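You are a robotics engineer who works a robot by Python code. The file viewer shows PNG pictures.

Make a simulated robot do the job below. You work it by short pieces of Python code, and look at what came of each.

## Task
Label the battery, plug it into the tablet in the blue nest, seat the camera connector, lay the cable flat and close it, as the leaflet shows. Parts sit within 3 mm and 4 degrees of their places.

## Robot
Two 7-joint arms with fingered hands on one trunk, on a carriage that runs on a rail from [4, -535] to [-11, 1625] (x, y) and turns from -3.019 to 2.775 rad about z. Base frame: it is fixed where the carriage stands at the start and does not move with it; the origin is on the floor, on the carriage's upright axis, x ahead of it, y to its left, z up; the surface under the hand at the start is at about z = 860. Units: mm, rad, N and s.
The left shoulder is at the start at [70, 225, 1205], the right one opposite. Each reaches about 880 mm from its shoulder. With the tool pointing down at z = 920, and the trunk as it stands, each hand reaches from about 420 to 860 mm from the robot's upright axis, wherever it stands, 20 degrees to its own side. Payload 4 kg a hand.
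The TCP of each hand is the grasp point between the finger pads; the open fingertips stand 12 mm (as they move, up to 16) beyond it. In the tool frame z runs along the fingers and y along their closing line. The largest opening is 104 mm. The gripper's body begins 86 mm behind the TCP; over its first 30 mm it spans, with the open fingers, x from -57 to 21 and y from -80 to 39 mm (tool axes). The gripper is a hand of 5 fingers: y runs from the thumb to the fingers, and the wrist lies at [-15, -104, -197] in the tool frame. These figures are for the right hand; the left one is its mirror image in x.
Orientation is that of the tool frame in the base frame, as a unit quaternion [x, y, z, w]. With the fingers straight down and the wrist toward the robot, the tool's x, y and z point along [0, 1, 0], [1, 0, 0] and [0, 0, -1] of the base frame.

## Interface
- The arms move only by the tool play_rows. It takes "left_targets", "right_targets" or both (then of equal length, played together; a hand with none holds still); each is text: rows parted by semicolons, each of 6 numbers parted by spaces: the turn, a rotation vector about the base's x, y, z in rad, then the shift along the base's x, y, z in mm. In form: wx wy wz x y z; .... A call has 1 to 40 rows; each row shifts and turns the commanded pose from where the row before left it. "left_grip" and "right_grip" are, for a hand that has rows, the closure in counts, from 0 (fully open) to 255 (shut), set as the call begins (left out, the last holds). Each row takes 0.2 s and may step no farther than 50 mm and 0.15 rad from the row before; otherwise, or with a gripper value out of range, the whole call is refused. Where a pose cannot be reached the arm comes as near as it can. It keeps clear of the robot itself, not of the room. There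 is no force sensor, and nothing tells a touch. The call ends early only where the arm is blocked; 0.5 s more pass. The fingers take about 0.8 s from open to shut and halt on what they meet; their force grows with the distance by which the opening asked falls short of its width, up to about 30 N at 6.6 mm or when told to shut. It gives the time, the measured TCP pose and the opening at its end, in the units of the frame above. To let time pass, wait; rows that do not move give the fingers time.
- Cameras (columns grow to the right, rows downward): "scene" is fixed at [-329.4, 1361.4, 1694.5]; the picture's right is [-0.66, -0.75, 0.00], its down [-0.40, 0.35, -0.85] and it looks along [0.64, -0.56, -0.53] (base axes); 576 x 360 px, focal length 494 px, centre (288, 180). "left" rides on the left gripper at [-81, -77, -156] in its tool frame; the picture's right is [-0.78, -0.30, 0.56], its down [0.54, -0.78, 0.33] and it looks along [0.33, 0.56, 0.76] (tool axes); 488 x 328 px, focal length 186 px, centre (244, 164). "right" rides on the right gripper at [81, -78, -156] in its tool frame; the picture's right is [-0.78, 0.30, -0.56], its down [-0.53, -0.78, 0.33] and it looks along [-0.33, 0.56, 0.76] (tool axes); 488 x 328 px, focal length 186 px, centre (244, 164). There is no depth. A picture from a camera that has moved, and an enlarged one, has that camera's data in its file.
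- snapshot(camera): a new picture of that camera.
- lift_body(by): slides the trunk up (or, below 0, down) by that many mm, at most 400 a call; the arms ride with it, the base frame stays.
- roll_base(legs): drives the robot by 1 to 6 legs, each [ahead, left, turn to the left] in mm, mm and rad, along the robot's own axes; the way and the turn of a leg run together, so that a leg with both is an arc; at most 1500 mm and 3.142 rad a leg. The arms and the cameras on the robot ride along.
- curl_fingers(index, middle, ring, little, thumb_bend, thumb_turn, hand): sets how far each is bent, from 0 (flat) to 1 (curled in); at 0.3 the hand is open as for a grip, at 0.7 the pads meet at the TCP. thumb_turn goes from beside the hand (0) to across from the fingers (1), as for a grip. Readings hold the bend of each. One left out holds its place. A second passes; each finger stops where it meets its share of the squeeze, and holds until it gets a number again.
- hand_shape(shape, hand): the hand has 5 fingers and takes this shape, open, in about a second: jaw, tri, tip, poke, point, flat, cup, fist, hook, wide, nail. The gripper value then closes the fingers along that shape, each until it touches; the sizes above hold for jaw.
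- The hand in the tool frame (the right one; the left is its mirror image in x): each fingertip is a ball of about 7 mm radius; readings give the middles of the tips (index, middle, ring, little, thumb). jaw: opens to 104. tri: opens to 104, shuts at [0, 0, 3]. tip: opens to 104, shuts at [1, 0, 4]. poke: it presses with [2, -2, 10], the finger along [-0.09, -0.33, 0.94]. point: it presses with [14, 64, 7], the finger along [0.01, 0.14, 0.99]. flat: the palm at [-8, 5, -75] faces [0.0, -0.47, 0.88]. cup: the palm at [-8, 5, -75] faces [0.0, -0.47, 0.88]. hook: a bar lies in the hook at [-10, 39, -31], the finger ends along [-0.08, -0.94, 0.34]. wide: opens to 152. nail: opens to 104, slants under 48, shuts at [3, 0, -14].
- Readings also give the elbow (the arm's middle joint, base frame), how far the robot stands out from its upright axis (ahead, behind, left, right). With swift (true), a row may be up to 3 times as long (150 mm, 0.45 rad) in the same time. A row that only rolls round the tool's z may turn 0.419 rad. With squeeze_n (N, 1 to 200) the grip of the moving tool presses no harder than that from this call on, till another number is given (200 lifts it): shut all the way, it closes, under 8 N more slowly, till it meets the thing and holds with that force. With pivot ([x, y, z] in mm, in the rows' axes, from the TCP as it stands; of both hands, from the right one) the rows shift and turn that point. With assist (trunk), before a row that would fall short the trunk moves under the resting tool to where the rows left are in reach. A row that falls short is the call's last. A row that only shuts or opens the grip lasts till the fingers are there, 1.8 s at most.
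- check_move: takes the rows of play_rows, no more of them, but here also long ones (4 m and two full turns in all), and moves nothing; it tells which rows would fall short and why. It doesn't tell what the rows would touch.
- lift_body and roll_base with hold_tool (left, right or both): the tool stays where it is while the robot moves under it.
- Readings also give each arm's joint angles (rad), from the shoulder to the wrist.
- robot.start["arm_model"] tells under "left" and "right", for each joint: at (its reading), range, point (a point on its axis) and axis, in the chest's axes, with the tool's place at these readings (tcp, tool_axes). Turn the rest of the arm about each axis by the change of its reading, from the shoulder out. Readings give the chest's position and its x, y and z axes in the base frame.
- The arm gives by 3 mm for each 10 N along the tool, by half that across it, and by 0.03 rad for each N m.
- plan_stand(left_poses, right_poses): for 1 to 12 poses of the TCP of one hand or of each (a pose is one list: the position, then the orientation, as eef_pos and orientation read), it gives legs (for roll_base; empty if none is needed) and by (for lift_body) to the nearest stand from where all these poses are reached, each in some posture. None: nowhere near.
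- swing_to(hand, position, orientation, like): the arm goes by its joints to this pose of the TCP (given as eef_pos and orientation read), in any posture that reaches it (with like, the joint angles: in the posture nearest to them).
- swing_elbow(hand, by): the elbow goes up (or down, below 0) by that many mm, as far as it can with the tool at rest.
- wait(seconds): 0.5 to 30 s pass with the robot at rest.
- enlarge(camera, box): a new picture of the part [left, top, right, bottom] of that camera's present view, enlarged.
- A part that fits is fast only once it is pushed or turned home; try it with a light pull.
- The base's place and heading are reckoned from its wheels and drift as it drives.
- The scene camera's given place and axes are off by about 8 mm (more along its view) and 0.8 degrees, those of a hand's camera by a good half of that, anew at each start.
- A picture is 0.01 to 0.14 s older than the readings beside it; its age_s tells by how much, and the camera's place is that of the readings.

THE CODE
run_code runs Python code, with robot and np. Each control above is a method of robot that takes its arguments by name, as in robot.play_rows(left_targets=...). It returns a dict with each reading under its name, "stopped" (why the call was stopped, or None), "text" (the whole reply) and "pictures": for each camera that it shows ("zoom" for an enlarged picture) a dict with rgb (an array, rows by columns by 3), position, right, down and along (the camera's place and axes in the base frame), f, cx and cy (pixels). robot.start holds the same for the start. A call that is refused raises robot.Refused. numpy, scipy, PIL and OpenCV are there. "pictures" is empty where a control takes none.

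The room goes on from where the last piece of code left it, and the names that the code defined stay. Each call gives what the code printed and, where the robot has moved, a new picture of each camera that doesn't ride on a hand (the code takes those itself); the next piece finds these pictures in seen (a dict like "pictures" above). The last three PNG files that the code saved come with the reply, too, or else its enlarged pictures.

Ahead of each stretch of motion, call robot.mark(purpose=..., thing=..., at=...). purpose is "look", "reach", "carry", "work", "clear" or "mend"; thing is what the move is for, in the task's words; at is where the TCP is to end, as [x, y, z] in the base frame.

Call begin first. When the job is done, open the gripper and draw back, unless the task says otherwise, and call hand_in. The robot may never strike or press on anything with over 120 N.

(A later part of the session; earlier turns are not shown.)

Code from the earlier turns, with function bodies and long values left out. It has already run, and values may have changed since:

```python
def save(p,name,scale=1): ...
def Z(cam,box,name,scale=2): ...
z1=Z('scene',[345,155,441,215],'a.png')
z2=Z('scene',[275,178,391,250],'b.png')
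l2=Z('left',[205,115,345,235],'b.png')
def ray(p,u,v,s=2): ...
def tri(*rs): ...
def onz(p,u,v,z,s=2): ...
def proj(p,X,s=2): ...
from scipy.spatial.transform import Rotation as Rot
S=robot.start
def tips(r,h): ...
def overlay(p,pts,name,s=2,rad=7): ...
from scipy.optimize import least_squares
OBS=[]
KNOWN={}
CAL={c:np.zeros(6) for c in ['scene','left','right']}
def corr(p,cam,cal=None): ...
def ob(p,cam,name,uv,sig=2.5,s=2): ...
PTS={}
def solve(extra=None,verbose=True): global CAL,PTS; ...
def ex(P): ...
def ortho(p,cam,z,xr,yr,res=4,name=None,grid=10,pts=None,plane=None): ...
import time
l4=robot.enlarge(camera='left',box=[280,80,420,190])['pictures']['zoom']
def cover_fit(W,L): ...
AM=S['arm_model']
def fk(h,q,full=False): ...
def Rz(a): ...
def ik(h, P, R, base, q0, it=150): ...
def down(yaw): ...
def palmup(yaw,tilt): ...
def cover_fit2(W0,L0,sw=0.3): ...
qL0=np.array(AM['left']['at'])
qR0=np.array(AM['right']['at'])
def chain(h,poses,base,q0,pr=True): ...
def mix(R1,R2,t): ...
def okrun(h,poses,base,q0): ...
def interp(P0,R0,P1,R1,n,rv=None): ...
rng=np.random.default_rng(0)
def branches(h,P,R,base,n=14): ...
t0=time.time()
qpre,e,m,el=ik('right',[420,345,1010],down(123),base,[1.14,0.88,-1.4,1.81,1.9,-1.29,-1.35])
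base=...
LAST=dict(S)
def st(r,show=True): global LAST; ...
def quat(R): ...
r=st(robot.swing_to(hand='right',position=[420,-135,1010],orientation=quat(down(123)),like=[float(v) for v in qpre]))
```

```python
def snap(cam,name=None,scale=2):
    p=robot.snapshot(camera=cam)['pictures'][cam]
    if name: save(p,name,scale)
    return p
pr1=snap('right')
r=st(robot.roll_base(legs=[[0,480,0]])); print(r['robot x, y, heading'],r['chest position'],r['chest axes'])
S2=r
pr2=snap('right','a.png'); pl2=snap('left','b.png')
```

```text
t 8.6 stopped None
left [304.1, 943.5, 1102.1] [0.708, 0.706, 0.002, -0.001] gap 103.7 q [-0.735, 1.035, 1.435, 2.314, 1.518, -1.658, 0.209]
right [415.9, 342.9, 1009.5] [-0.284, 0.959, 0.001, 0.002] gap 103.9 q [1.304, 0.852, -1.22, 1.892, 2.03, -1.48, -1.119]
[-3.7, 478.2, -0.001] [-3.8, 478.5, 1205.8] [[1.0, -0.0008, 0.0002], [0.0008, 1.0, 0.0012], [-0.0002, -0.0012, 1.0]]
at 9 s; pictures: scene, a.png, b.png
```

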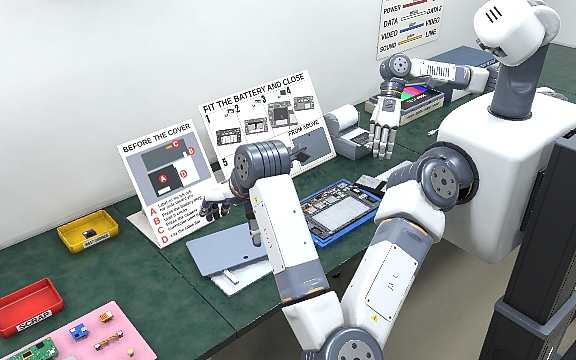

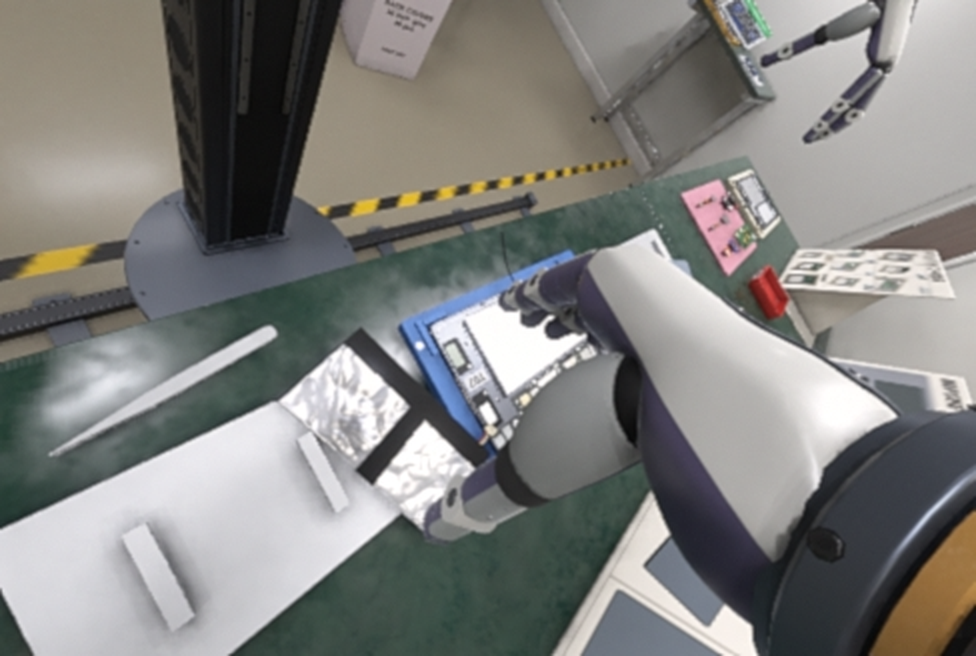

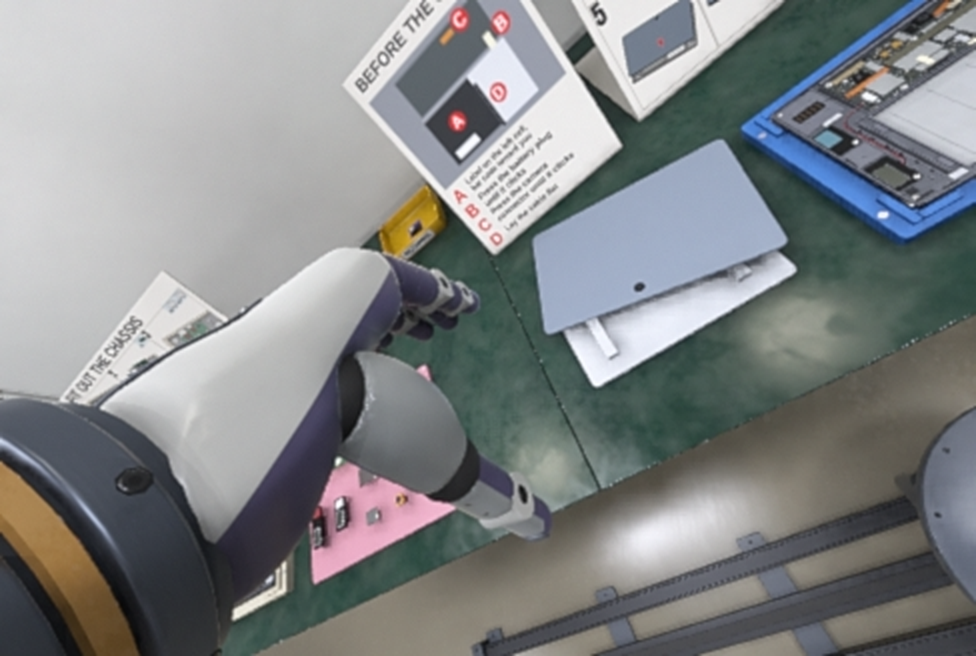

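```python
r1=Z('right',[130,155,270,265],'a.png',2.4)
r2=Z('right',[190,110,310,230],'b.png',2.4)
l6=Z('left',[360,0,488,130],'c.png',2.4)
l7=robot.enlarge(camera='left',box=[255,60,410,200])['pictures']['zoom']
```

```text
at 9 s; pictures: a.png, b.png, c.png
```

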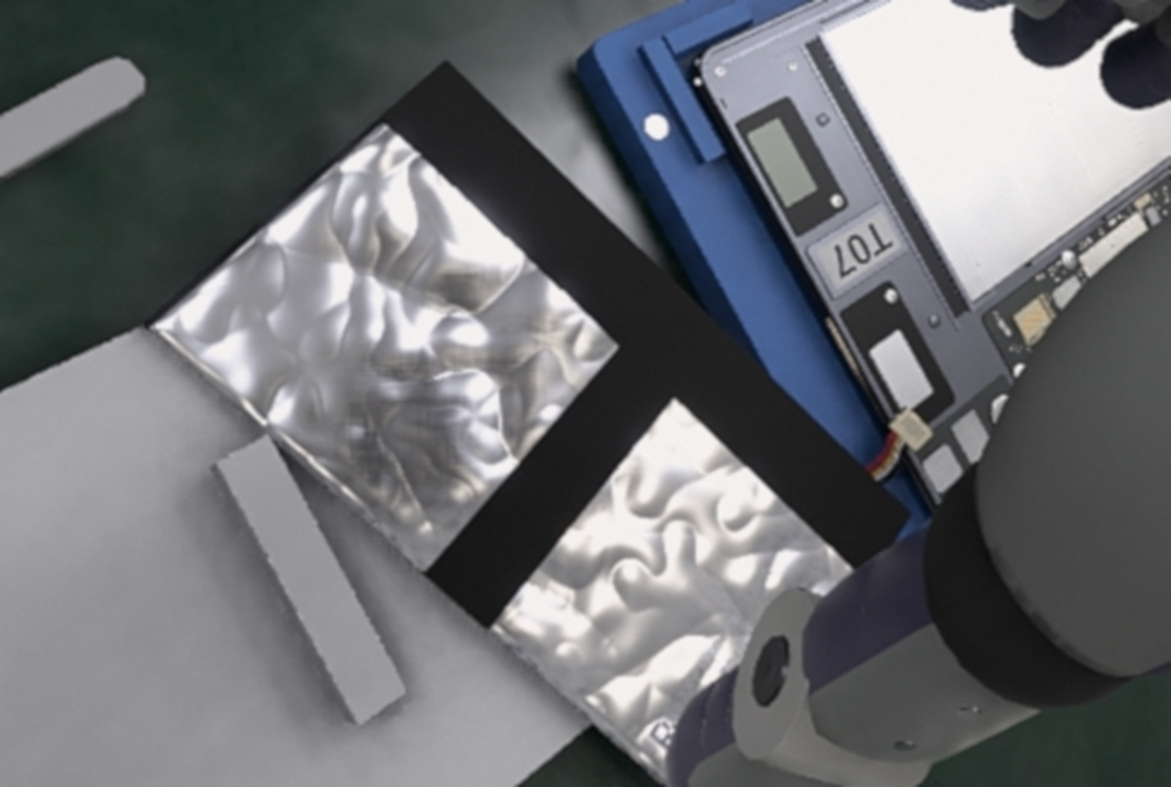

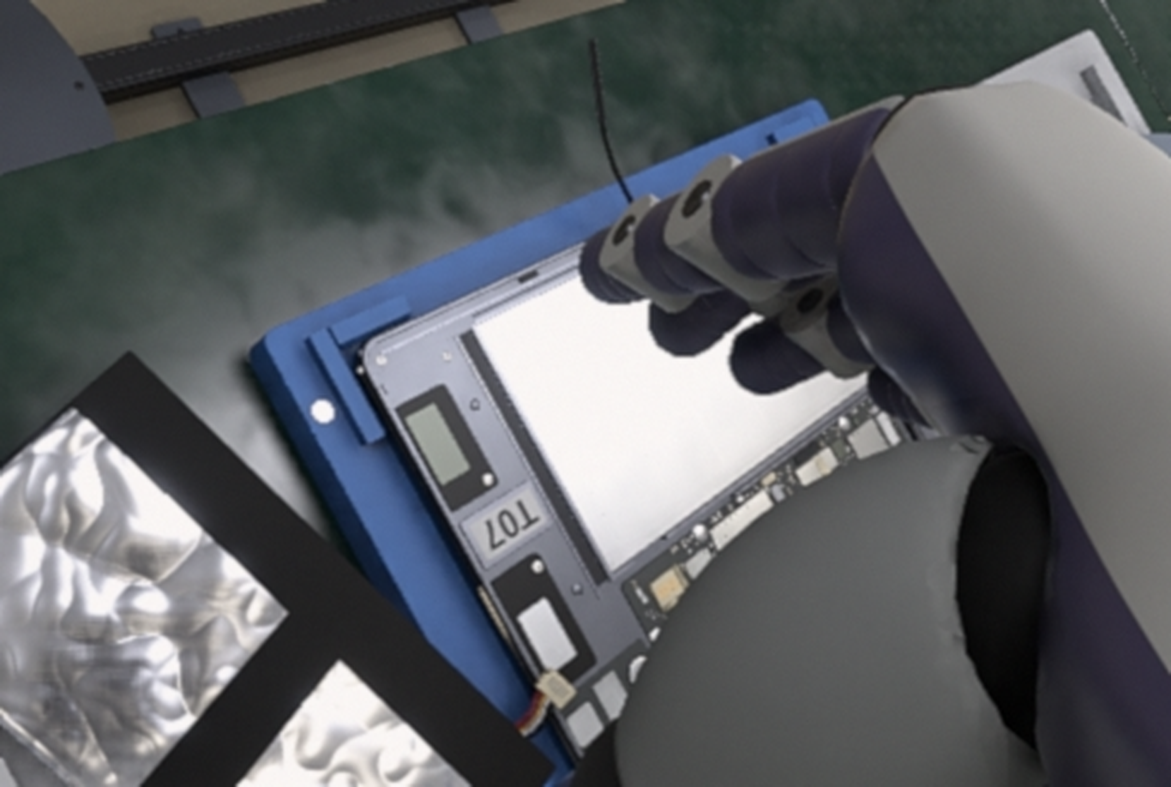

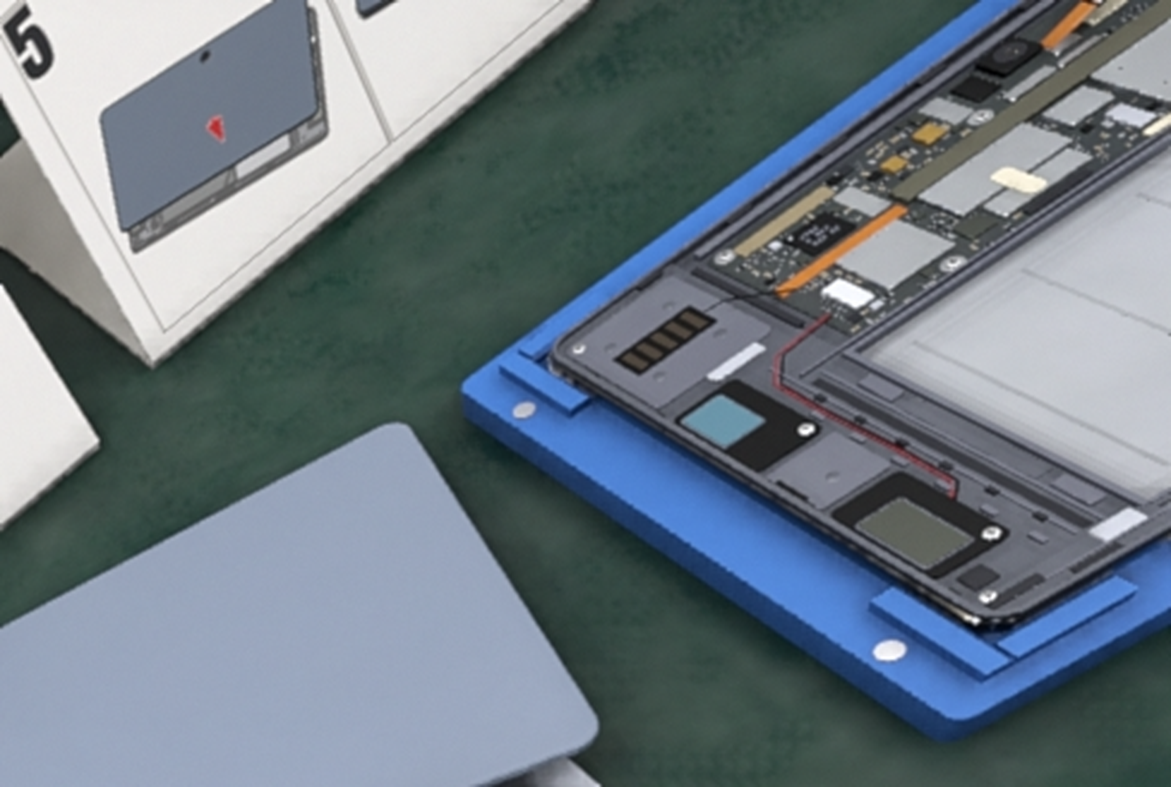

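```python
from scipy.sparse import lil_matrix
def pkey(p): return tuple(np.round(p['position'],1))+tuple(np.round(p['along'],3))
STAND={}   # pose key -> stand index
for o in OBS:
    if o[1]!='scene': STAND[pkey(o[0])]=0
CUR=1; SOFF={0:np.zeros(6)}; POFF={}
KST={n:0 for n in KNOWN}
def Tst(s,X,so):
    if s==CUR or s not in so: return np.array(X,float),np.eye(3)
    R=Rot.from_rotvec(so[s][:3]).as_matrix(); c=np.array([0,480,1000.]); return R@(np.array(X,float)-c)+c+so[s][3:],R
def corr(p,cam,cal=None,so=None,po=None):
    cal=CAL if cal is None else cal; so=SOFF if so is None else so; po=POFF if po is None else po
    c=cal[cam]; k=pkey(p)
    R=np.array([p['right'],p['down'],p['along']],float).T
    U,_,Vt=np.linalg.svd(R); R=U@Vt
    pos=np.array(p['position'],float)+R@c[3:]; R2=R@Rot.from_rotvec(c[:3]).as_matrix()
    if cam!='scene':
        if k in po: pos=pos+po[k][3:]; R2=Rot.from_rotvec(po[k][:3]).as_matrix()@R2
        pos,Rs=Tst(STAND.get(k,CUR),pos,so); R2=Rs@R2
    q=dict(p); q['right'],q['down'],q['along']=R2.T; q['position']=pos
    return q
def ob(p,cam,name,uv,sig=2.0,s=2):
    OBS.append((p,cam,name,uv[0],uv[1],s,sig))
    if cam!='scene': STAND.setdefault(pkey(p),CUR)
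def obs(p,cam,s,d,sig=2.0):
    for n,uv in d.items(): ob(p,cam,n,uv,sig,s)
def solve(extra=None,verbose=True,show=None):
    global CAL,PTS,SOFF,POFF
    names=sorted(set(o[2] for o in OBS))
    names=[n for n in names if n in KNOWN or len(set(tuple(np.round(o[0]['position'],0)) for o in OBS if o[2]==n))>1]
    idx={n:i for i,n in enumerate(names)}
    X0=[KNOWN[n][0] if n in KNOWN else tri(*[ray(corr(o[0],o[1]),o[3],o[4],o[5]) for o in OBS if o[2]==n])[0] for n in names]
    cams=['scene','left','right']; O=[o for o in OBS if o[2] in idx]
    sk=[s for s in SOFF if s!=CUR]; pk=sorted(set(pkey(o[0]) for o in O if o[1]!='scene'))
    x0=np.concatenate([CAL[c] for c in cams]+[SOFF[s] for s in sk]+[POFF.get(k,np.zeros(6)) for k in pk]+X0)
    n0=6*(3+len(sk)+len(pk)); pics={}
    for o in O: pics.setdefault(id(o[0]),[]).append(o)
    G=[(os[0][0],os[0][1],np.array([idx[o[2]] for o in os]),np.array([[o[3],o[4]] for o in os],float),np.array([o[5] for o in os])[:,None],np.array([o[6] for o in os])[:,None],os) for os in pics.values()]
    def un(x):
        B=x[:n0].reshape(-1,6)
        return dict(zip(cams,B[:3])),dict(zip(sk,B[3:3+len(sk)])),dict(zip(pk,B[3+len(sk):])),x[n0:].reshape(-1,3)
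    def f(x,rep=False):
        cal,so,po,X=un(x); res=[]
        for p,cam,ii,uv,s,sg,os in G:
            q=corr(p,cam,cal,so,po); D=X[ii]-q['position']; w=D@q['along']
            e=(np.stack([q['cx']+q['f']*(D@q['right'])/w,q['cy']+q['f']*(D@q['down'])/w],1)*s-uv)/sg
            if rep:
                for o,ee in zip(os,e):
                    if np.linalg.norm(ee)>2: print('  out',o[1],o[2],ee*o[6])
            res.append(e.ravel())
        res+=[cal['scene'][:3]/0.01,cal['scene'][3:]/[6,6,10]]
        for c in cams[1:]: res+=[cal[c][:3]/0.006,cal[c][3:]/3]
        for s in sk: res+=[so[s][:3]/[0.001,0.001,0.003],so[s][3:]/[3,4,0.7]]
        for k in pk: res+=[po[k][:3]/0.0015,po[k][3:]/0.4]
        for n in names:
            if n in KNOWN: res.append((X[idx[n]]-Tst(KST.get(n,CUR),KNOWN[n][0],so)[0])/KNOWN[n][1])
        if extra: res.append(np.array(extra({n:X[idx[n]] for n in names})))
        return np.concatenate(res)
    s=least_squares(f,x0,loss='soft_l1',x_scale='jac',max_nfev=25); f(s.x,verbose)
    CAL,so,POFF,X=un(s.x); SOFF.update(so); PTS={n:X[idx[n]] for n in names}
    if verbose:
        for c in cams: print(c,np.degrees(CAL[c][:3]),CAL[c][3:])
        for k in sk: print('stand',k,np.degrees(SOFF[k][:3]),SOFF[k][3:])
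        for n in names:
            if show is None or any(n.startswith(a) for a in show): print(n,PTS[n].round(1))
obs(r1,'right',2.4,{'bat BR':(447,59),'bat TR':(146,326),'bat T4':(620,347),'bat T3':(675,397),'bat T2':(425,573),'bat T1':(490,629),'bat BL':(910,516),'nscrew nr':(656,126),'screw nr':(720,71),'screw nr2':(793,67),'spk A':(837,201),'spk B':(891,295),'plug0':(911,428),'sock':(1033,322),'bs nr':(1069,258),'bar':(358,725),'bar2':(215,466)})
obs(r2,'right',2.4,{'nscrew nr':(322,411),'screw nr':(381,358),'screw nr2':(446,356),'spk A':(487,479),'spk B':(537,566),'bs nr':(699,531),'bs nl':(844,423),'cable tip0':(593,40)})
obs(l6,'left',2.4,{'nscrew fl':(524,410),'nscrew nl':(889,650),'screw fl':(579,349),'screw nl':(988,595),'spk C':(806,429),'spk D':(991,533),'bs fl':(723,257),'bs nl':(953,264),'bs m':(981,117),'cam':(1013,50)})
obs(z2,'scene',2,{'nscrew nl':(413,629),'screw nl':(474,585),'spk C':(326,441),'spk D':(470,539),'bs fl':(241,289),'bs nl':(420,335),'bs m':(426,229),'bs nr':(633,218),'spk A':(906,202),'spk B':(833,161),'screw nr2':(979,273),'bs fr':(595,105)})
obs(l2,'left',2,{'screw nr2':(647,386),'spk A':(621,296),'spk B':(587,243),'bs nr':(449,288),'bs nl':(301,386),'bs m':(337,284),'bs fl':(236,330),'bs fr':(468,163),'spk C':(222,481)})
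tr=tips(S2,'right')
for i,uv in enumerate([(610,272),(684,322),(763,362)]): KNOWN['Rb%d'%i]=(tr[i],1.0); ob(r2,'right','Rb%d'%i,uv,5,2.4)
# drop the ill-defined bay corners
OBS=[o for o in OBS if not o[2].startswith('bay')]
def ex(P):
    r=[]
    for grp in (['nscrew nr','nscrew fr','nscrew fl','nscrew nl'],['screw nr','screw fl','screw nl','screw nr2'],['spk A','spk B','spk C','spk D'],['bs nr','bs nl','bs m','bs fl','bs fr'],['lab fl','lab fr','liner fl','liner fr']):
        z=np.array([P[g][2] for g in grp]); r+=list((z-z.mean())/0.3)
    return r
t0=time.time(); solve(ex); print(time.time()-t0)
```

```text
scene [-0.88 -0.54 -0.17] [ 0.99 -3.1  -6.29]
left [0.05 0.01 0.46] [0.9  0.95 1.17]
right [-0.28 -0.68 -0.73] [-1.07  1.48  3.75]
stand 0 [-0.   -0.01  0.04] [ 1.1  -0.91  0.24]
L0 [ 366.8  458.7 1098.1]
L1 [ 368.7  474.7 1096.5]
L2 [ 369.6  492.1 1100.6]
L3 [ 366.2  507.5 1119.6]
L4 [ 250.7  464.4 1098.2]
R0 [ 675.8   34.2 1091.2]
R1 [ 677.9   16.5 1090.3]
R2 [ 676.9   -0.5 1094.3]
Rb0 [ 379.5  387.8 1006.4]
Rb1 [ 393.3  399.3 1005.9]
Rb2 [ 407.6  407.8 1010. ]
bar [447.2 282.5 874. ]
bar2 [391.6 281.9 873.1]
bat BL [484.  408.1 875.5]
bat BR [335.5 359.5 873.3]
bat T1 [447.2 311.7 870.8]
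bat T2 [430.7 306.  870.5]
bat T3 [427.8 369.  874.5]
bat T4 [411.4 363.4 873.8]
bat TL [508.3 332.3 871.6]
bat TR [361.5 283.2 868.7]
bs fl [504.7 604.1 877. ]
bs fr [505.6 460.5 877. ]
bs m [492.  543.7 876.9]
bs nl [455.7 580.5 877. ]
bs nr [456.1 494.5 877. ]
cable base [360.3 532.6 883. ]
cable tip0 [306.5 519.2 913.7]
cam [503.5 527.1 879.2]
camconn0 [498.7 508.6 885. ]
lab fl [635.1 269.  920.5]
lab fr [638.2 182.  920.7]
lab nl [557.5 265.5 920.1]
lab nr [561.6 178.4 920.9]
liner fl [666.6 275.  920.6]
liner fr [670.3 179.8 920.6]
liner nl [580.9 270.3 920.5]
nscrew fl [503.8 667.  872.9]
nscrew fr [506.  400.3 872.9]
nscrew nl [368.2 665.8 872.9]
nscrew nr [370.1 399.2 872.9]
plug0 [465.  415.5 883.7]
screw fl [507.3 646.6 878.3]
screw nl [365.9 646.1 878.3]
screw nr [364.7 419.6 878.3]
screw nr2 [371.8 440.2 878.2]
sock [463.9 470.5 878.2]
spk A [407.9 431.2 879.5]
spk B [435.8 432.  879.6]
spk C [435.1 635.1 879.6]
spk D [379.4 634.6 879.6]
wscrew [472.2 157.  866.9]
10.340777397155762
at 9 s; pictures: none, as the robot has not moved
```

```python
Pb=np.array([PTS[n] for n in ['bat BL','bat BR','bat TR','bat TL','bat T1','bat T2','bat T3','bat T4']])
A=np.c_[Pb[:,:2],np.ones(8)]; co=np.linalg.lstsq(A,Pb[:,2],rcond=None)[0]; print(co,A@co-Pb[:,2])
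bc=Pb[:4].mean(0); es=(Pb[0]+Pb[3]-Pb[1]-Pb[2])/2; en=(Pb[0]+Pb[1]-Pb[2]-Pb[3])/2
print(bc,np.linalg.norm(es),np.linalg.norm(en),np.degrees(np.arctan2(es[1],es[0])),np.degrees(np.arctan2(en[1],en[0])))
ortho(r1,'right',872,(320,500),(260,430),6,'a.png');
ortho(l4,'left',872,(320,500),(260,430),6,'b.png');
ortho(z1,'scene',872,(320,500),(260,430),6,'c.png');
```

```text
[ -0.     0.06 853.62] [ 0.51  0.15  0.44  0.18 -0.2  -0.2  -0.64 -0.24]
[422.33 345.78 872.25] 155.4959584142996 80.21800374557866 18.304373311533833 108.3018596042212
at 9 s; pictures: a.png, b.png, c.png
```

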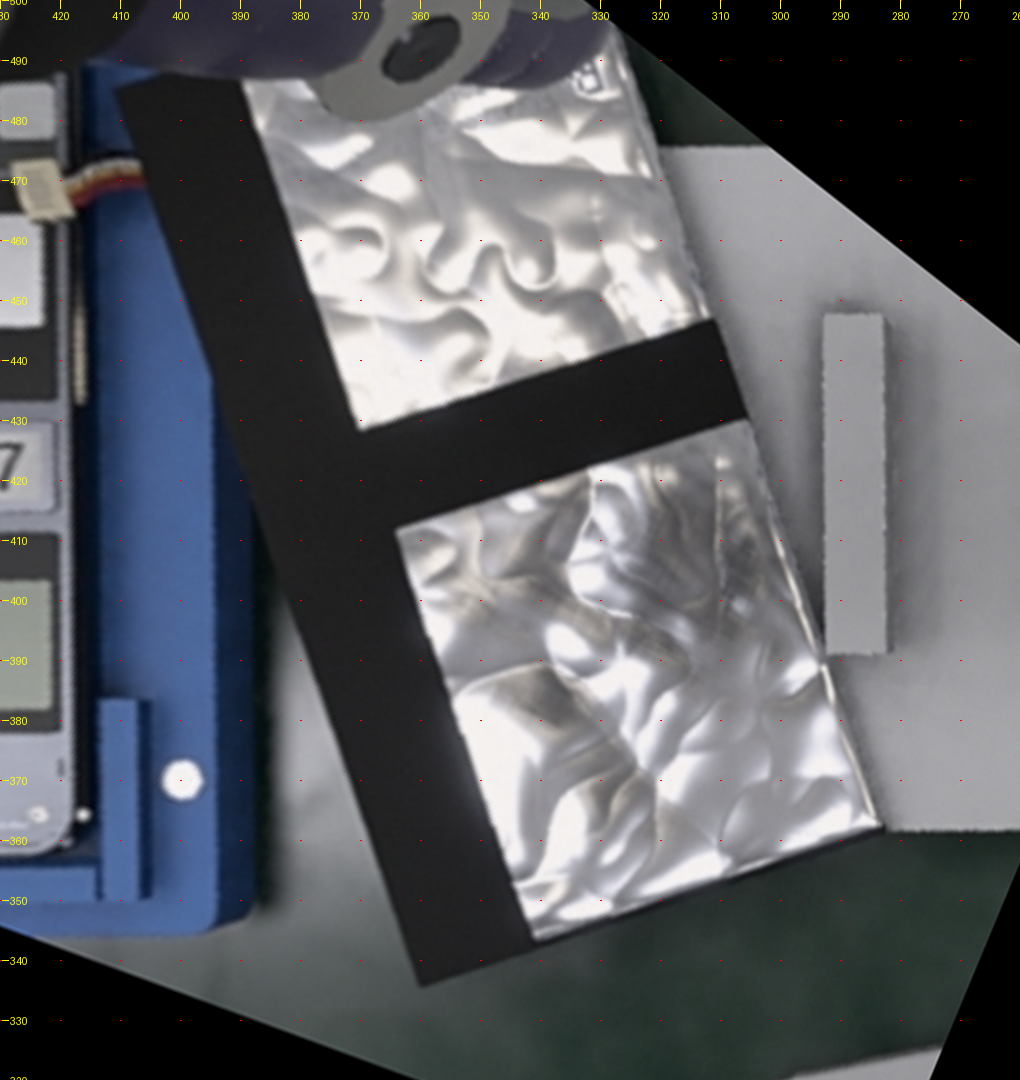

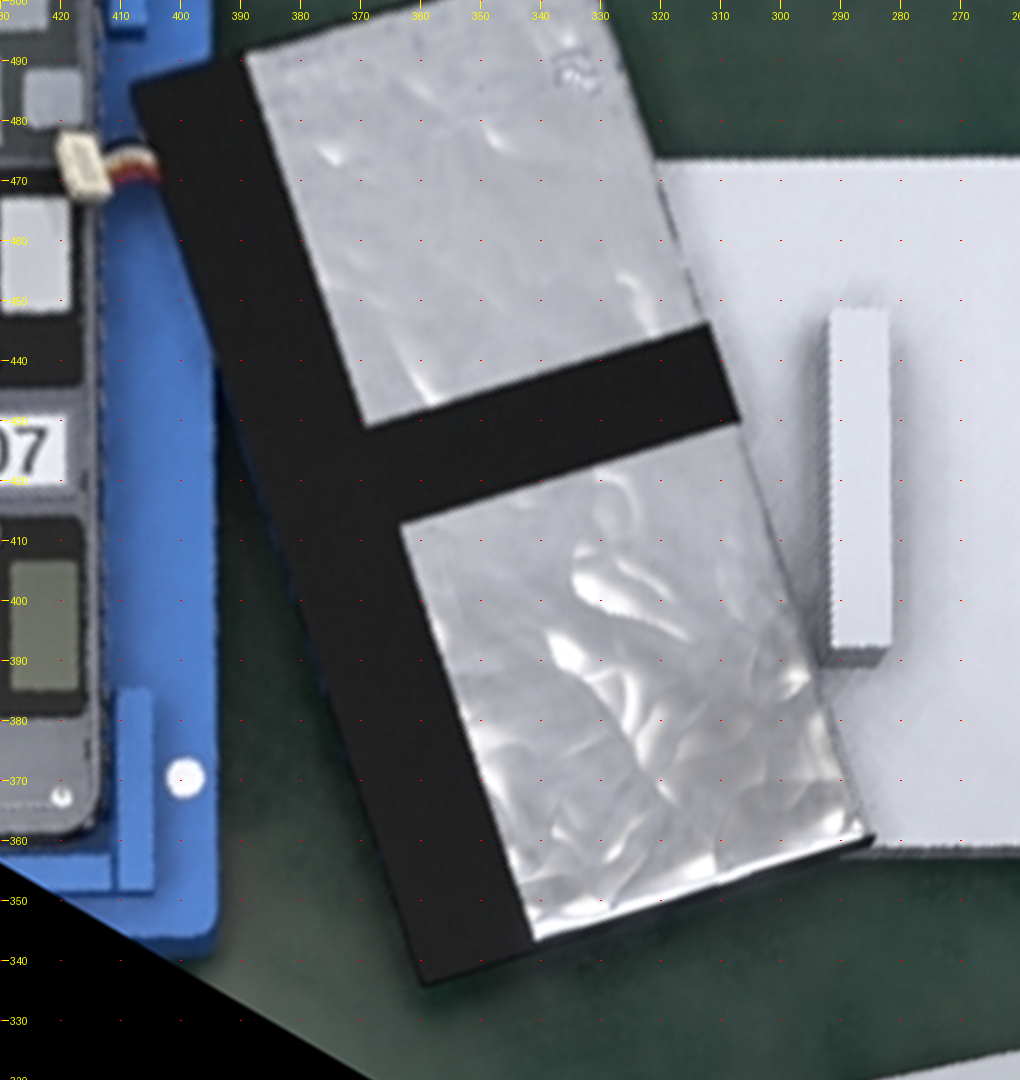

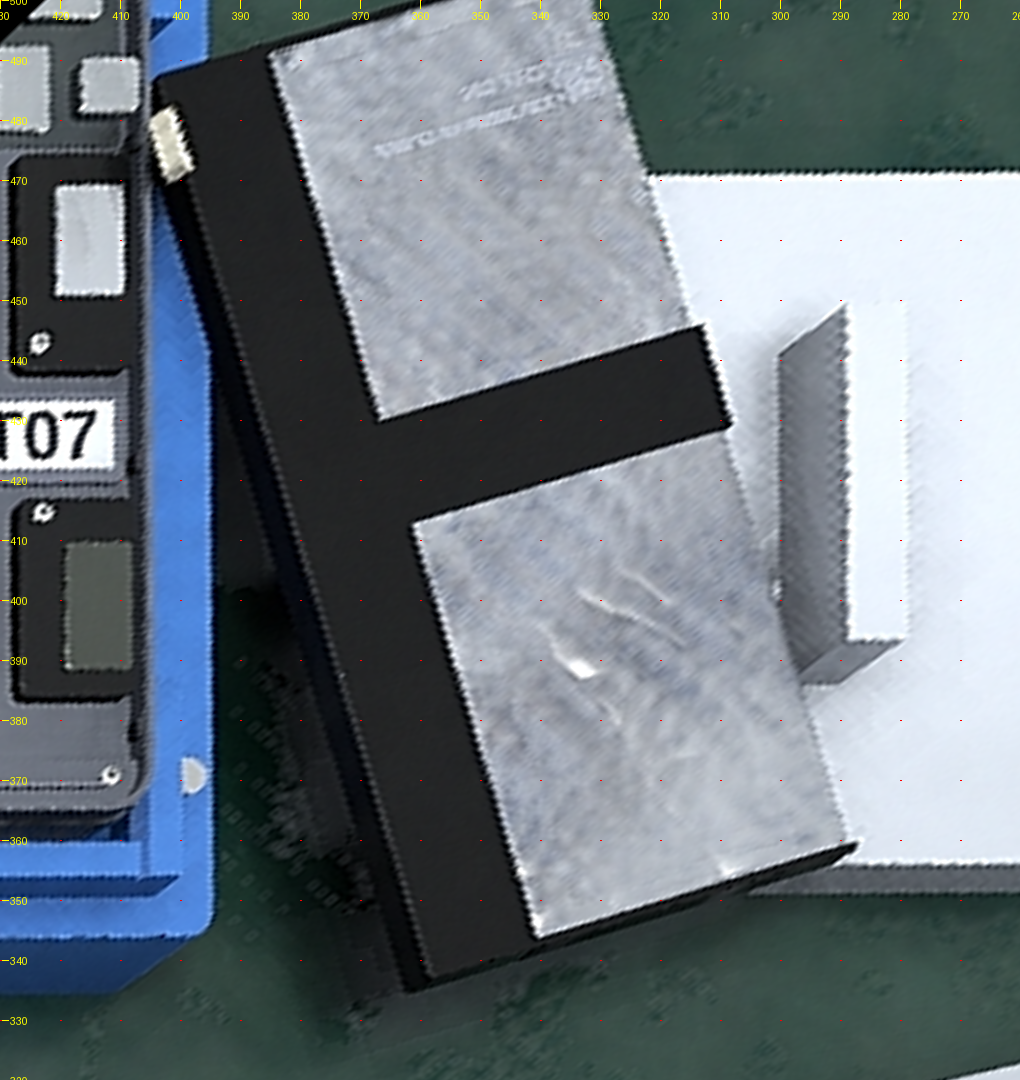

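```python
def pose(h,r=None):
    r=LAST if r is None else r
    return np.array(r[h+'_eef_pos'],float),Rot.from_quat(r[h+'_orientation']).as_matrix()
def rows_to(P0,R0,way,v=40,w=0.12,ease=True):
    # way: list of (P,R); returns rows along the polyline with rounded speed profile
    Ps=[np.array(P0,float)]+[np.array(p,float) for p,_ in way]; Rs=[R0]+[r for _,r in way]
    rvs=[Rot.from_matrix(Rs[i+1]@Rs[i].T).as_rotvec() for i in range(len(way))]
    vs=v if isinstance(v,(list,tuple)) else [v]*len(way)
    L=np.array([max(np.linalg.norm(Ps[i+1]-Ps[i])/vs[i],np.linalg.norm(rvs[i])/w,1e-6) for i in range(len(way))]); C=np.r_[0,np.cumsum(L)]
    n=int(np.ceil(C[-1]))+(1 if ease and C[-1]>1.5 else 0); wt=np.ones(n)
    if ease and n>2: wt[0]=wt[-1]=0.5
    ts=np.cumsum(wt)/wt.sum()*C[-1]; out=[]; Pp,Rp=Ps[0],R0
    for t in ts:
        i=min(np.searchsorted(C,t-1e-9)-1,len(way)-1); i=max(i,0); a=(t-C[i])/L[i]
        P=Ps[i]+a*(Ps[i+1]-Ps[i]); R=Rot.from_rotvec(a*rvs[i]).as_matrix()@Rs[i]
        out.append(np.r_[Rot.from_matrix(R@Rp.T).as_rotvec(),P-Pp]); Pp,Rp=P,R
    return out
def txt(rows): return '; '.join(' '.join(['%.5f'%x for x in r[:3]]+['%.2f'%x for x in r[3:]]) for r in rows)
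def go(h,way,v=40,w=0.12,grip=None,check=False,show=True,**kw):
    rows=rows_to(*pose(h),way,v,w)
    if check: return print(len(rows),robot.check_move(**{h+'_targets':txt(rows)})['text'])
    if grip is not None: kw[h+'_grip']=grip
    r=st(robot.play_rows(**{h+'_targets':txt(rows)},**kw),False)
    if show: rep(h,way[-1])
    return r
def rel(h,d,n=1,rv=(0,0,0),grip=None,**kw):
    rows=[np.r_[np.array(rv,float)/n,np.array(d,float)/n]]*n
    if grip is not None: kw[h+'_grip']=grip
    r=st(robot.play_rows(**{h+'_targets':txt(rows)},**kw),False); rep(h); return r
def rep(h,tg=None):
    P,R=pose(h); print('t',LAST['time_s'],'stopped',LAST['stopped'],h,P,'gap',LAST[h+'_finger_gap'],'q',LAST[h+'_joint angles'],'chest z',LAST['chest position'][2])
    if tg is not None: print('   err',P-tg[0],np.degrees(Rot.from_matrix(R@tg[1].T).as_rotvec()))
def hand(h):
    print(LAST[h+'_shape'],LAST[h+'_bend'],LAST[h+'_fingertips'],'gap',LAST[h+'_finger_gap']); print(tips(LAST,h).round(1))
robot.mark(purpose='reach',thing='battery',at=[420,343,880])
r=st(robot.curl_fingers(index=0.345,middle=0.39,ring=0.1,little=0.1,thumb_bend=0.37,hand='right'),False); hand('right')
```

```text
fingers [0.34, 0.39, 0.1, 0.12, 0.35, 0.97] [[6.2, 52.8, 3.9], [-11.4, 47.1, 3.6], [-31.2, 86.1, -13.6], [-48.2, 69.0, -27.5], [1.4, -50.8, 2.3]] gap 89.8
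[[ 382.4  386.9 1005.9]
 [ 400.2  391.7 1006.2]
 [ 395.6  435.2 1023.5]
 [ 419.1  430.1 1037.4]
 [ 442.8  302.6 1007.3]]
at 10 s; pictures: scene
```

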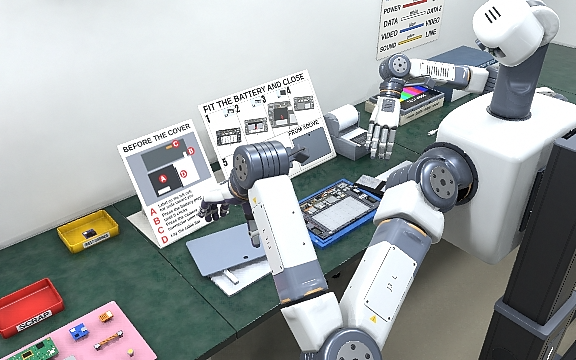

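```python
FT=np.array(LAST['right_fingertips'])
Rg=down(127.4)@Rot.from_rotvec([-np.radians(1.7),0,0]).as_matrix()
Pg=np.array([440.3,300.9,872.9])-Rg@FT[4]
print(Pg,(FT@Rg.T+Pg).round(1))
go('right',[(Pg+[0,0,20],Rg)],v=35,squeeze_n=14); hand('right')
r3=Z('right',[190,110,330,300],'a.png',2.4); pr3=snap('right','b.png')
```

```text
[410.61 342.03 876.71] [[373.6 380.3 874.4]
 [391.  386.4 874.5]
 [383.4 429.  892.9]
 [407.5 425.5 906.2]
 [440.3 300.9 872.9]]
t 11.2 stopped None right [410.8 341.7 896.3] gap 89.8 q [1.112, 0.841, -1.311, 1.822, 1.908, -1.377, -1.347] chest z 1202.6
   err [ 0.19 -0.33 -0.41] [-0.12 -0.37 -0.21]
fingers [0.34, 0.39, 0.1, 0.07, 0.34, 0.97] [[6.2, 52.8, 3.9], [-11.4, 47.1, 3.6], [-31.2, 86.1, -13.6], [-50.8, 72.4, -31.3], [1.4, -50.8, 2.3]] gap 89.8
[[373.9 380.1 893.6]
 [391.4 386.2 893.9]
 [383.8 428.8 912.1]
 [407.9 429.4 929.5]
 [440.4 300.5 892.8]]
at 11 s; pictures: scene, a.png, b.png
```

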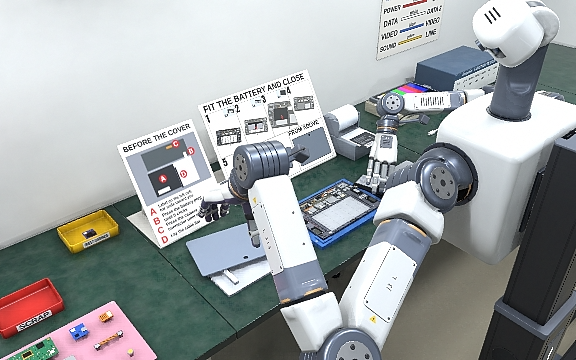

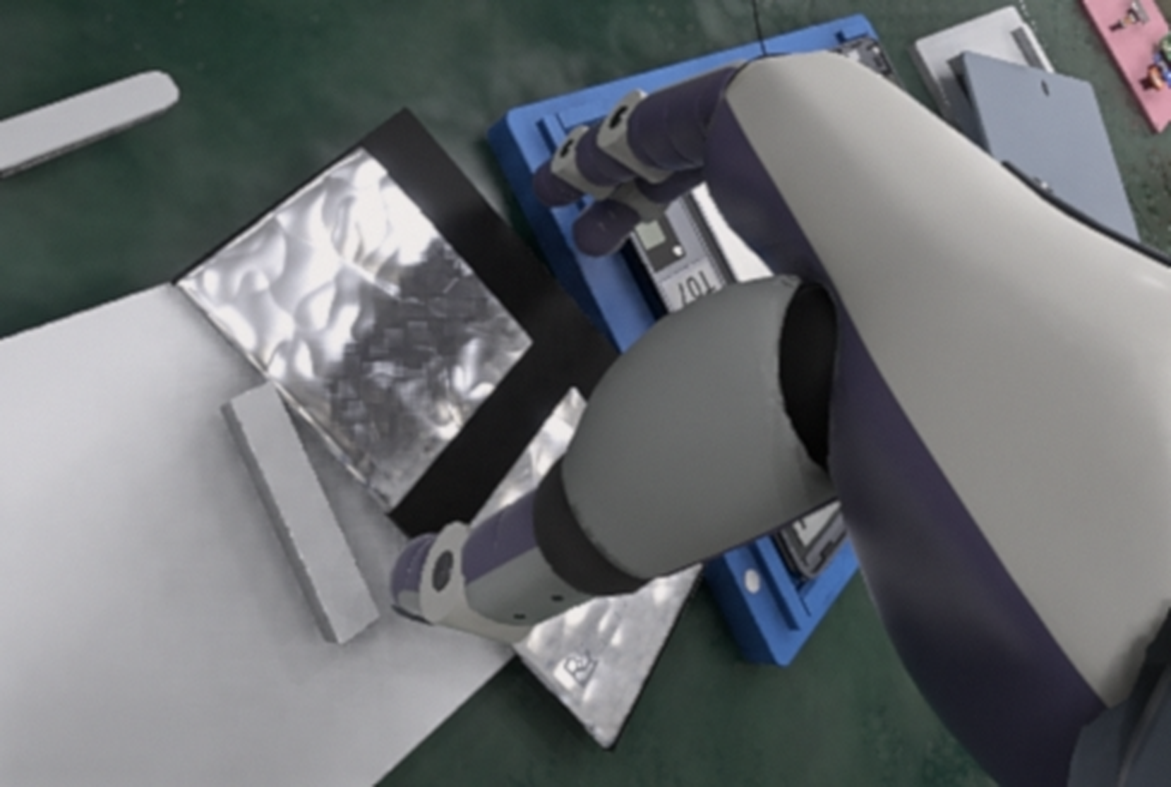

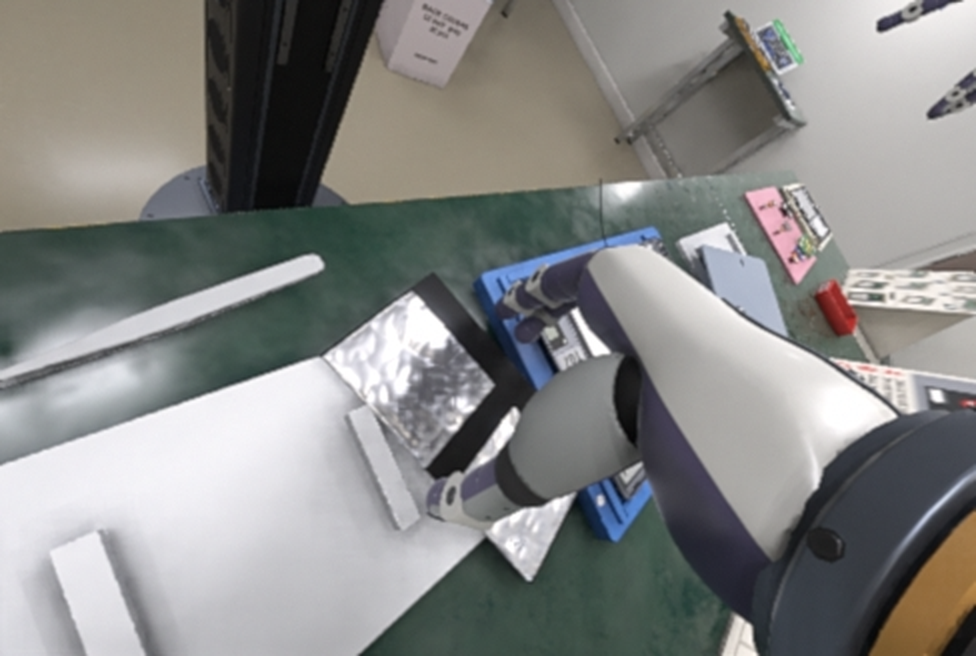

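```python
obs(r3,'right',2.4,{'bat BR':(405,107),'bat TR':(173,281),'bat T4':(534,343),'bat T3':(573,387),'bat T2':(389,514),'bat TL':(611,751),'bar':(339,644),'bar2':(222,407),'nscrew fr':(752,580),'spk A':(677,250)})
solve(ex,show=['bat','bar','nscrew'])
overlay(corr(r3,'right'),tips(LAST,'right'),'a.png',2.4)
z9=robot.enlarge(camera='scene',box=[340,155,410,205])['pictures']['zoom']; overlay(corr(z9,'scene'),tips(LAST,'right'),'b.png')
```

```text
scene [-0.9  -0.54 -0.16] [ 0.89 -3.31 -7.95]
left [ 0.04 -0.01  0.47] [0.88 1.1  0.93]
right [-0.26 -0.8  -0.62] [0.21 1.83 3.21]
stand 0 [-0.01 -0.    0.03] [ 1.   -1.36  0.09]
bar [447.  282.  873.6]
bar2 [391.5 281.1 872. ]
bat BL [483.9 407.7 874.9]
bat BR [335.2 359.  872.6]
bat T1 [447.2 311.1 870.2]
bat T2 [430.5 305.5 869.9]
bat T3 [427.7 368.5 874. ]
bat T4 [411.4 363.  873.3]
bat TL [508.4 331.7 871. ]
bat TR [361.2 282.7 868.2]
nscrew fl [503.8 667.  872.5]
nscrew fr [505.9 400.  872.5]
nscrew nl [368.1 665.7 872.4]
nscrew nr [369.8 398.9 872.4]
0 558.6 180.8 25.1
1 600.7 230.4 24.8
2 718.4 146.7 23.2
3 805.0 196.7 24.8
4 437.6 565.7 33.9
0 753.0 538.5 34.9
1 666.0 511.7 34.7
2 562.7 531.4 35.7
3 475.7 407.2 35.5
4 751.7 269.6 32.9
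at 11 s; pictures: a.png, b.png
```

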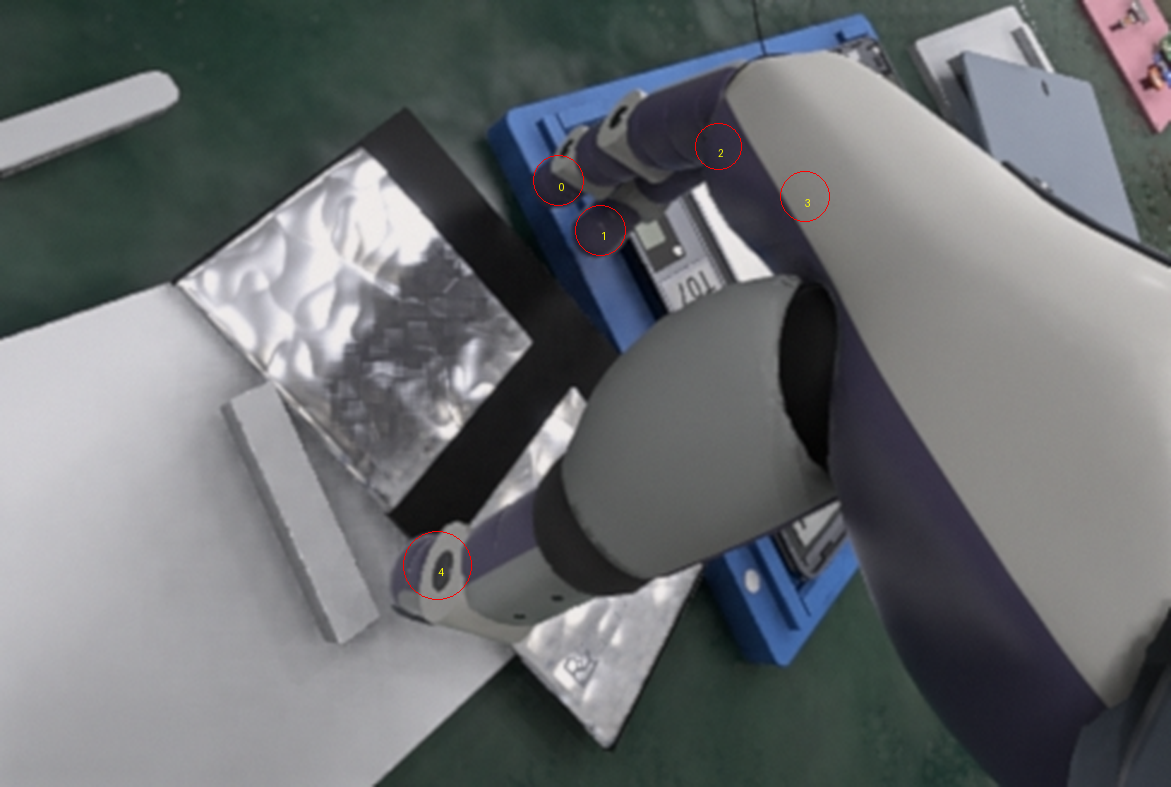

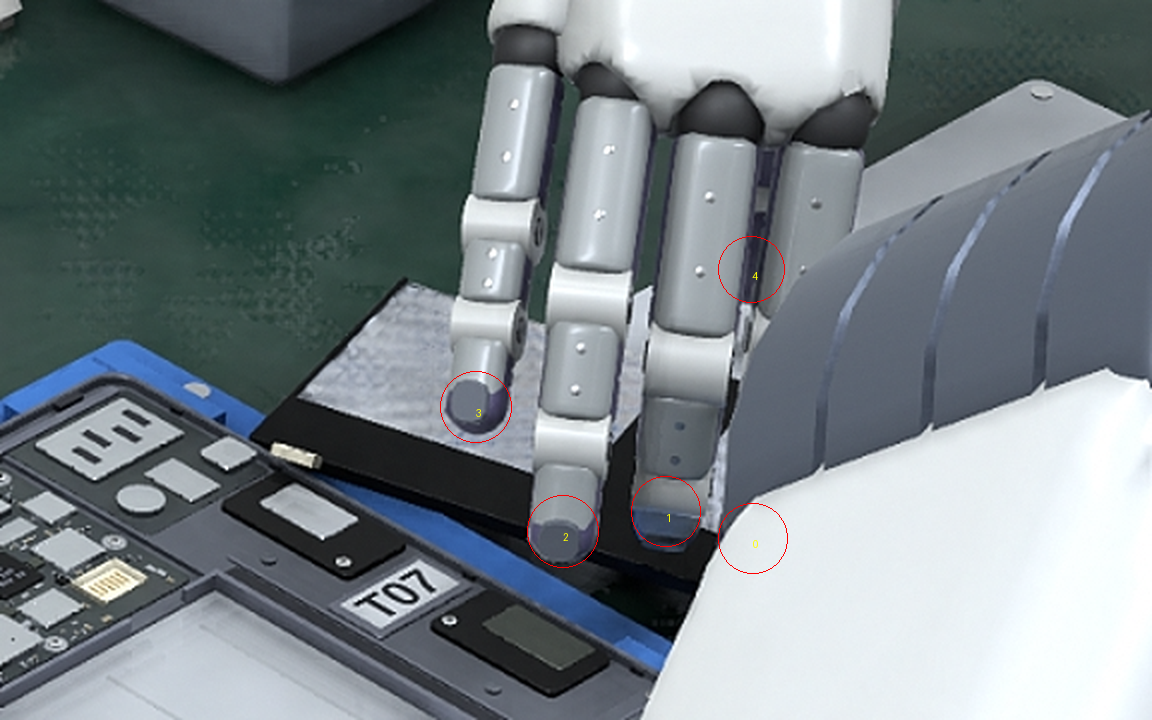

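```python
Pg2=Pg+np.array([1.9,0.1,-0.5])
go('right',[(Pg2,Rg)],v=7); hand('right')
r4=robot.enlarge(camera='right',box=[190,110,330,300])['pictures']['zoom']; overlay(corr(r4,'right'),tips(LAST,'right'),'a.png',2.4)
z9=robot.enlarge(camera='scene',box=[345,165,405,205])['pictures']['zoom']; overlay(corr(z9,'scene'),tips(LAST,'right'),'b.png')
```

```text
t 12.5 stopped None right [411.7 344.1 883.9] gap 92.0 q [1.096, 0.824, -1.319, 1.806, 1.876, -1.368, -1.36] chest z 1203.1
   err [-0.81  1.97  7.69] [-0.73 -1.07  0.26]
fingers [0.34, 0.39, 0.1, 0.07, 0.35, 0.97] [[6.2, 52.8, 3.9], [-11.4, 47.1, 3.6], [-31.2, 86.1, -13.6], [-50.8, 72.4, -31.3], [3.0, -52.8, 2.6]] gap 92.0
[[374.5 382.1 880.4]
 [391.9 388.4 880.8]
 [383.8 431.2 898.4]
 [407.7 432.1 916.1]
 [441.6 300.5 880.8]]
0 554.6 184.0 25.0
1 596.8 233.3 24.7
2 714.0 149.3 23.2
3 800.3 198.9 24.7
4 424.1 575.6 34.1
0 777.2 564.1 43.5
1 668.7 530.1 43.2
2 541.5 561.3 44.4
3 432.8 406.4 44.2
4 782.4 213.2 41.0
at 13 s; pictures: scene, a.png, b.png
```

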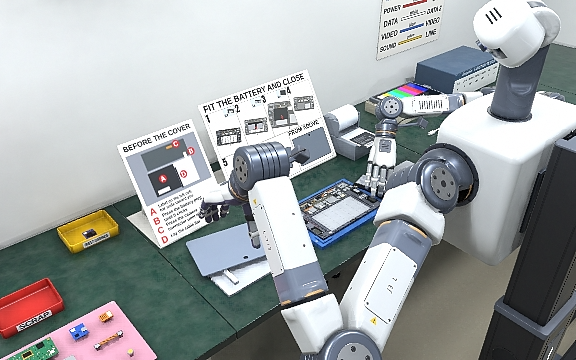

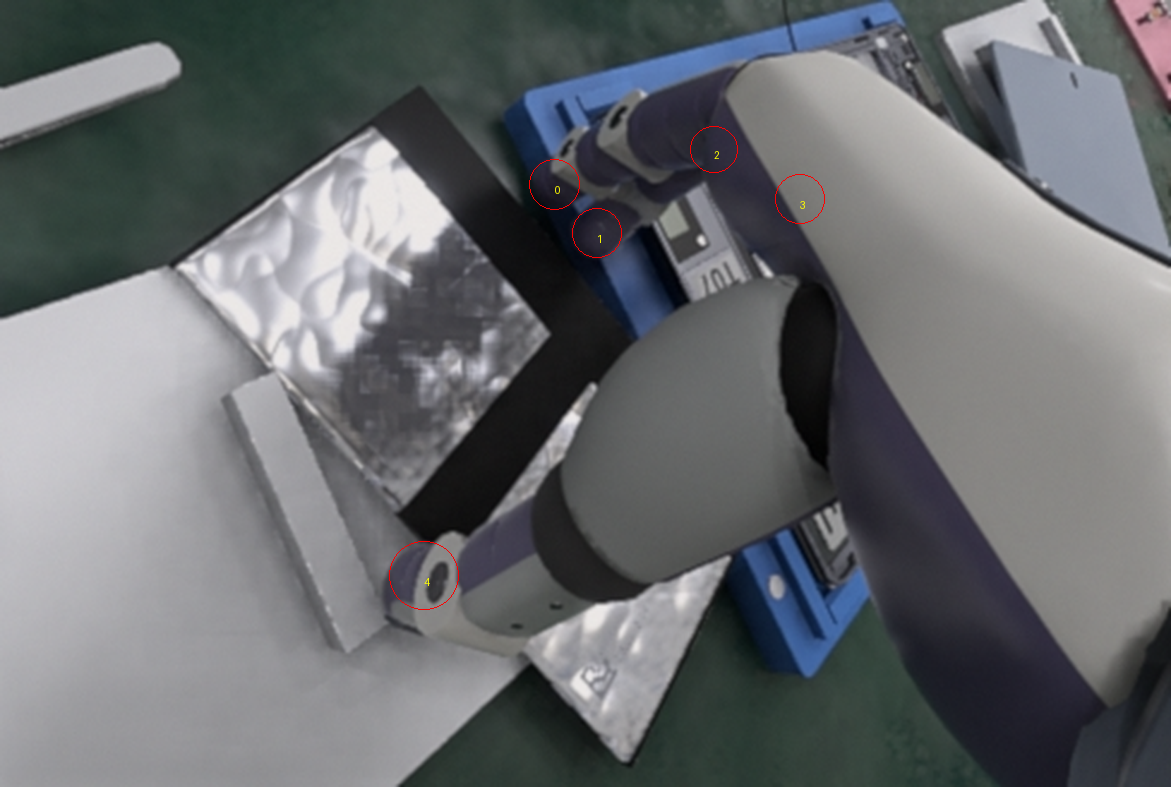

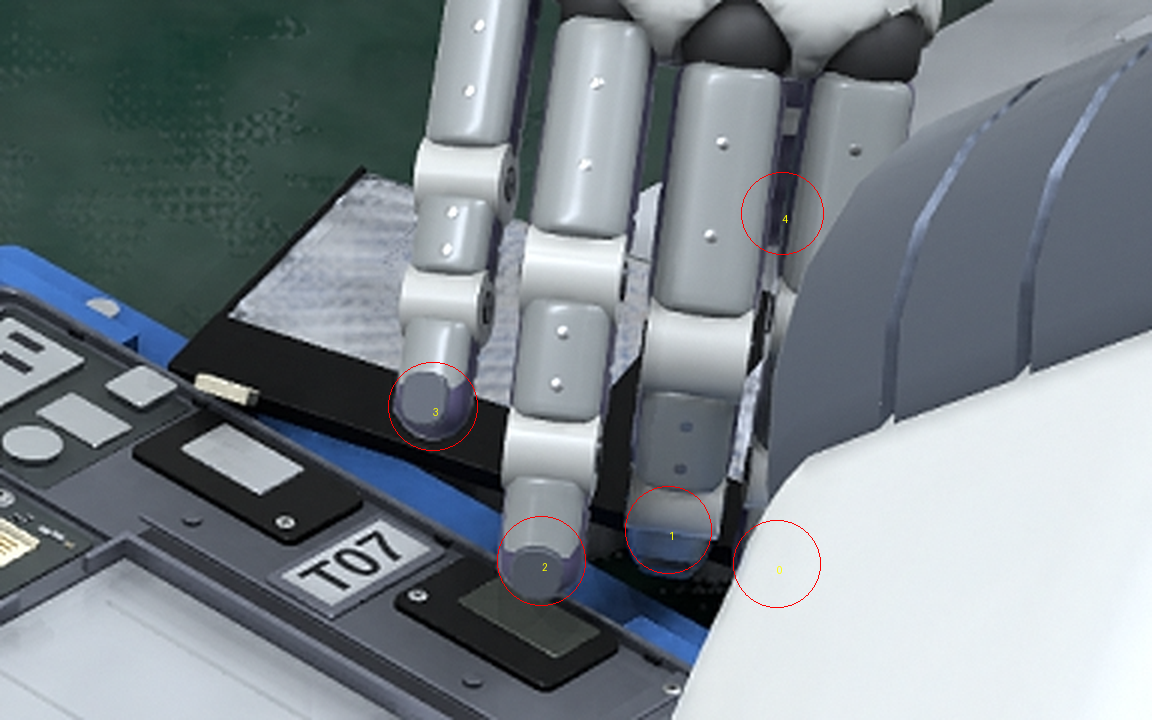

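```python
robot.mark(purpose='mend',thing='battery',at=[413,342,877])
rel('right',[0,0,11],2)
r=st(robot.curl_fingers(index=0.328,thumb_bend=0.35,hand='right'),False); hand('right')
FT=np.array(LAST['right_fingertips'])
bc=np.array([422.2,345.3,0]); es=np.array([np.cos(np.radians(18.3)),np.sin(np.radians(18.3)),0]); en=np.array([-es[1],es[0],0])
Rg=down(108.3+24.4)@Rot.from_rotvec([-np.radians(1.7),0,0]).as_matrix()
Pg=bc+9*es-48.5*en+[0,0,872.6]-Rg@FT[4]
W=FT@Rg.T+Pg; print(Pg,W.round(1),((W-bc)@es).round(1),((W-bc)@en).round(1))
```

```text
t 13.5 stopped None right [412.4 341.6 887.8] gap 94.3 q [1.093, 0.827, -1.307, 1.796, 1.904, -1.381, -1.372] chest z 1204.4
fingers [0.32, 0.39, 0.1, 0.07, 0.34, 0.97] [[6.3, 55.5, 3.4], [-11.4, 47.1, 3.6], [-31.2, 86.1, -13.6], [-50.8, 72.4, -31.3], [2.1, -52.3, 3.5]] gap 93.5
[[373.4 381.7 886.4]
 [392.6 385.9 885.9]
 [384.7 428.4 904.5]
 [409.  429.  921.7]
 [442.6 299.1 882.4]]
[412.14 341.85 877.65] [[369.8 378.4 875.9]
 [388.5 384.3 875.4]
 [377.  426.  893.8]
 [401.  428.8 911.1]
 [446.  302.1 872.6]] [-39.3 -19.8 -17.6   6.1   9. ] [ 47.9  47.6  90.8  85.9 -48.5]
at 15 s; pictures: scene
```

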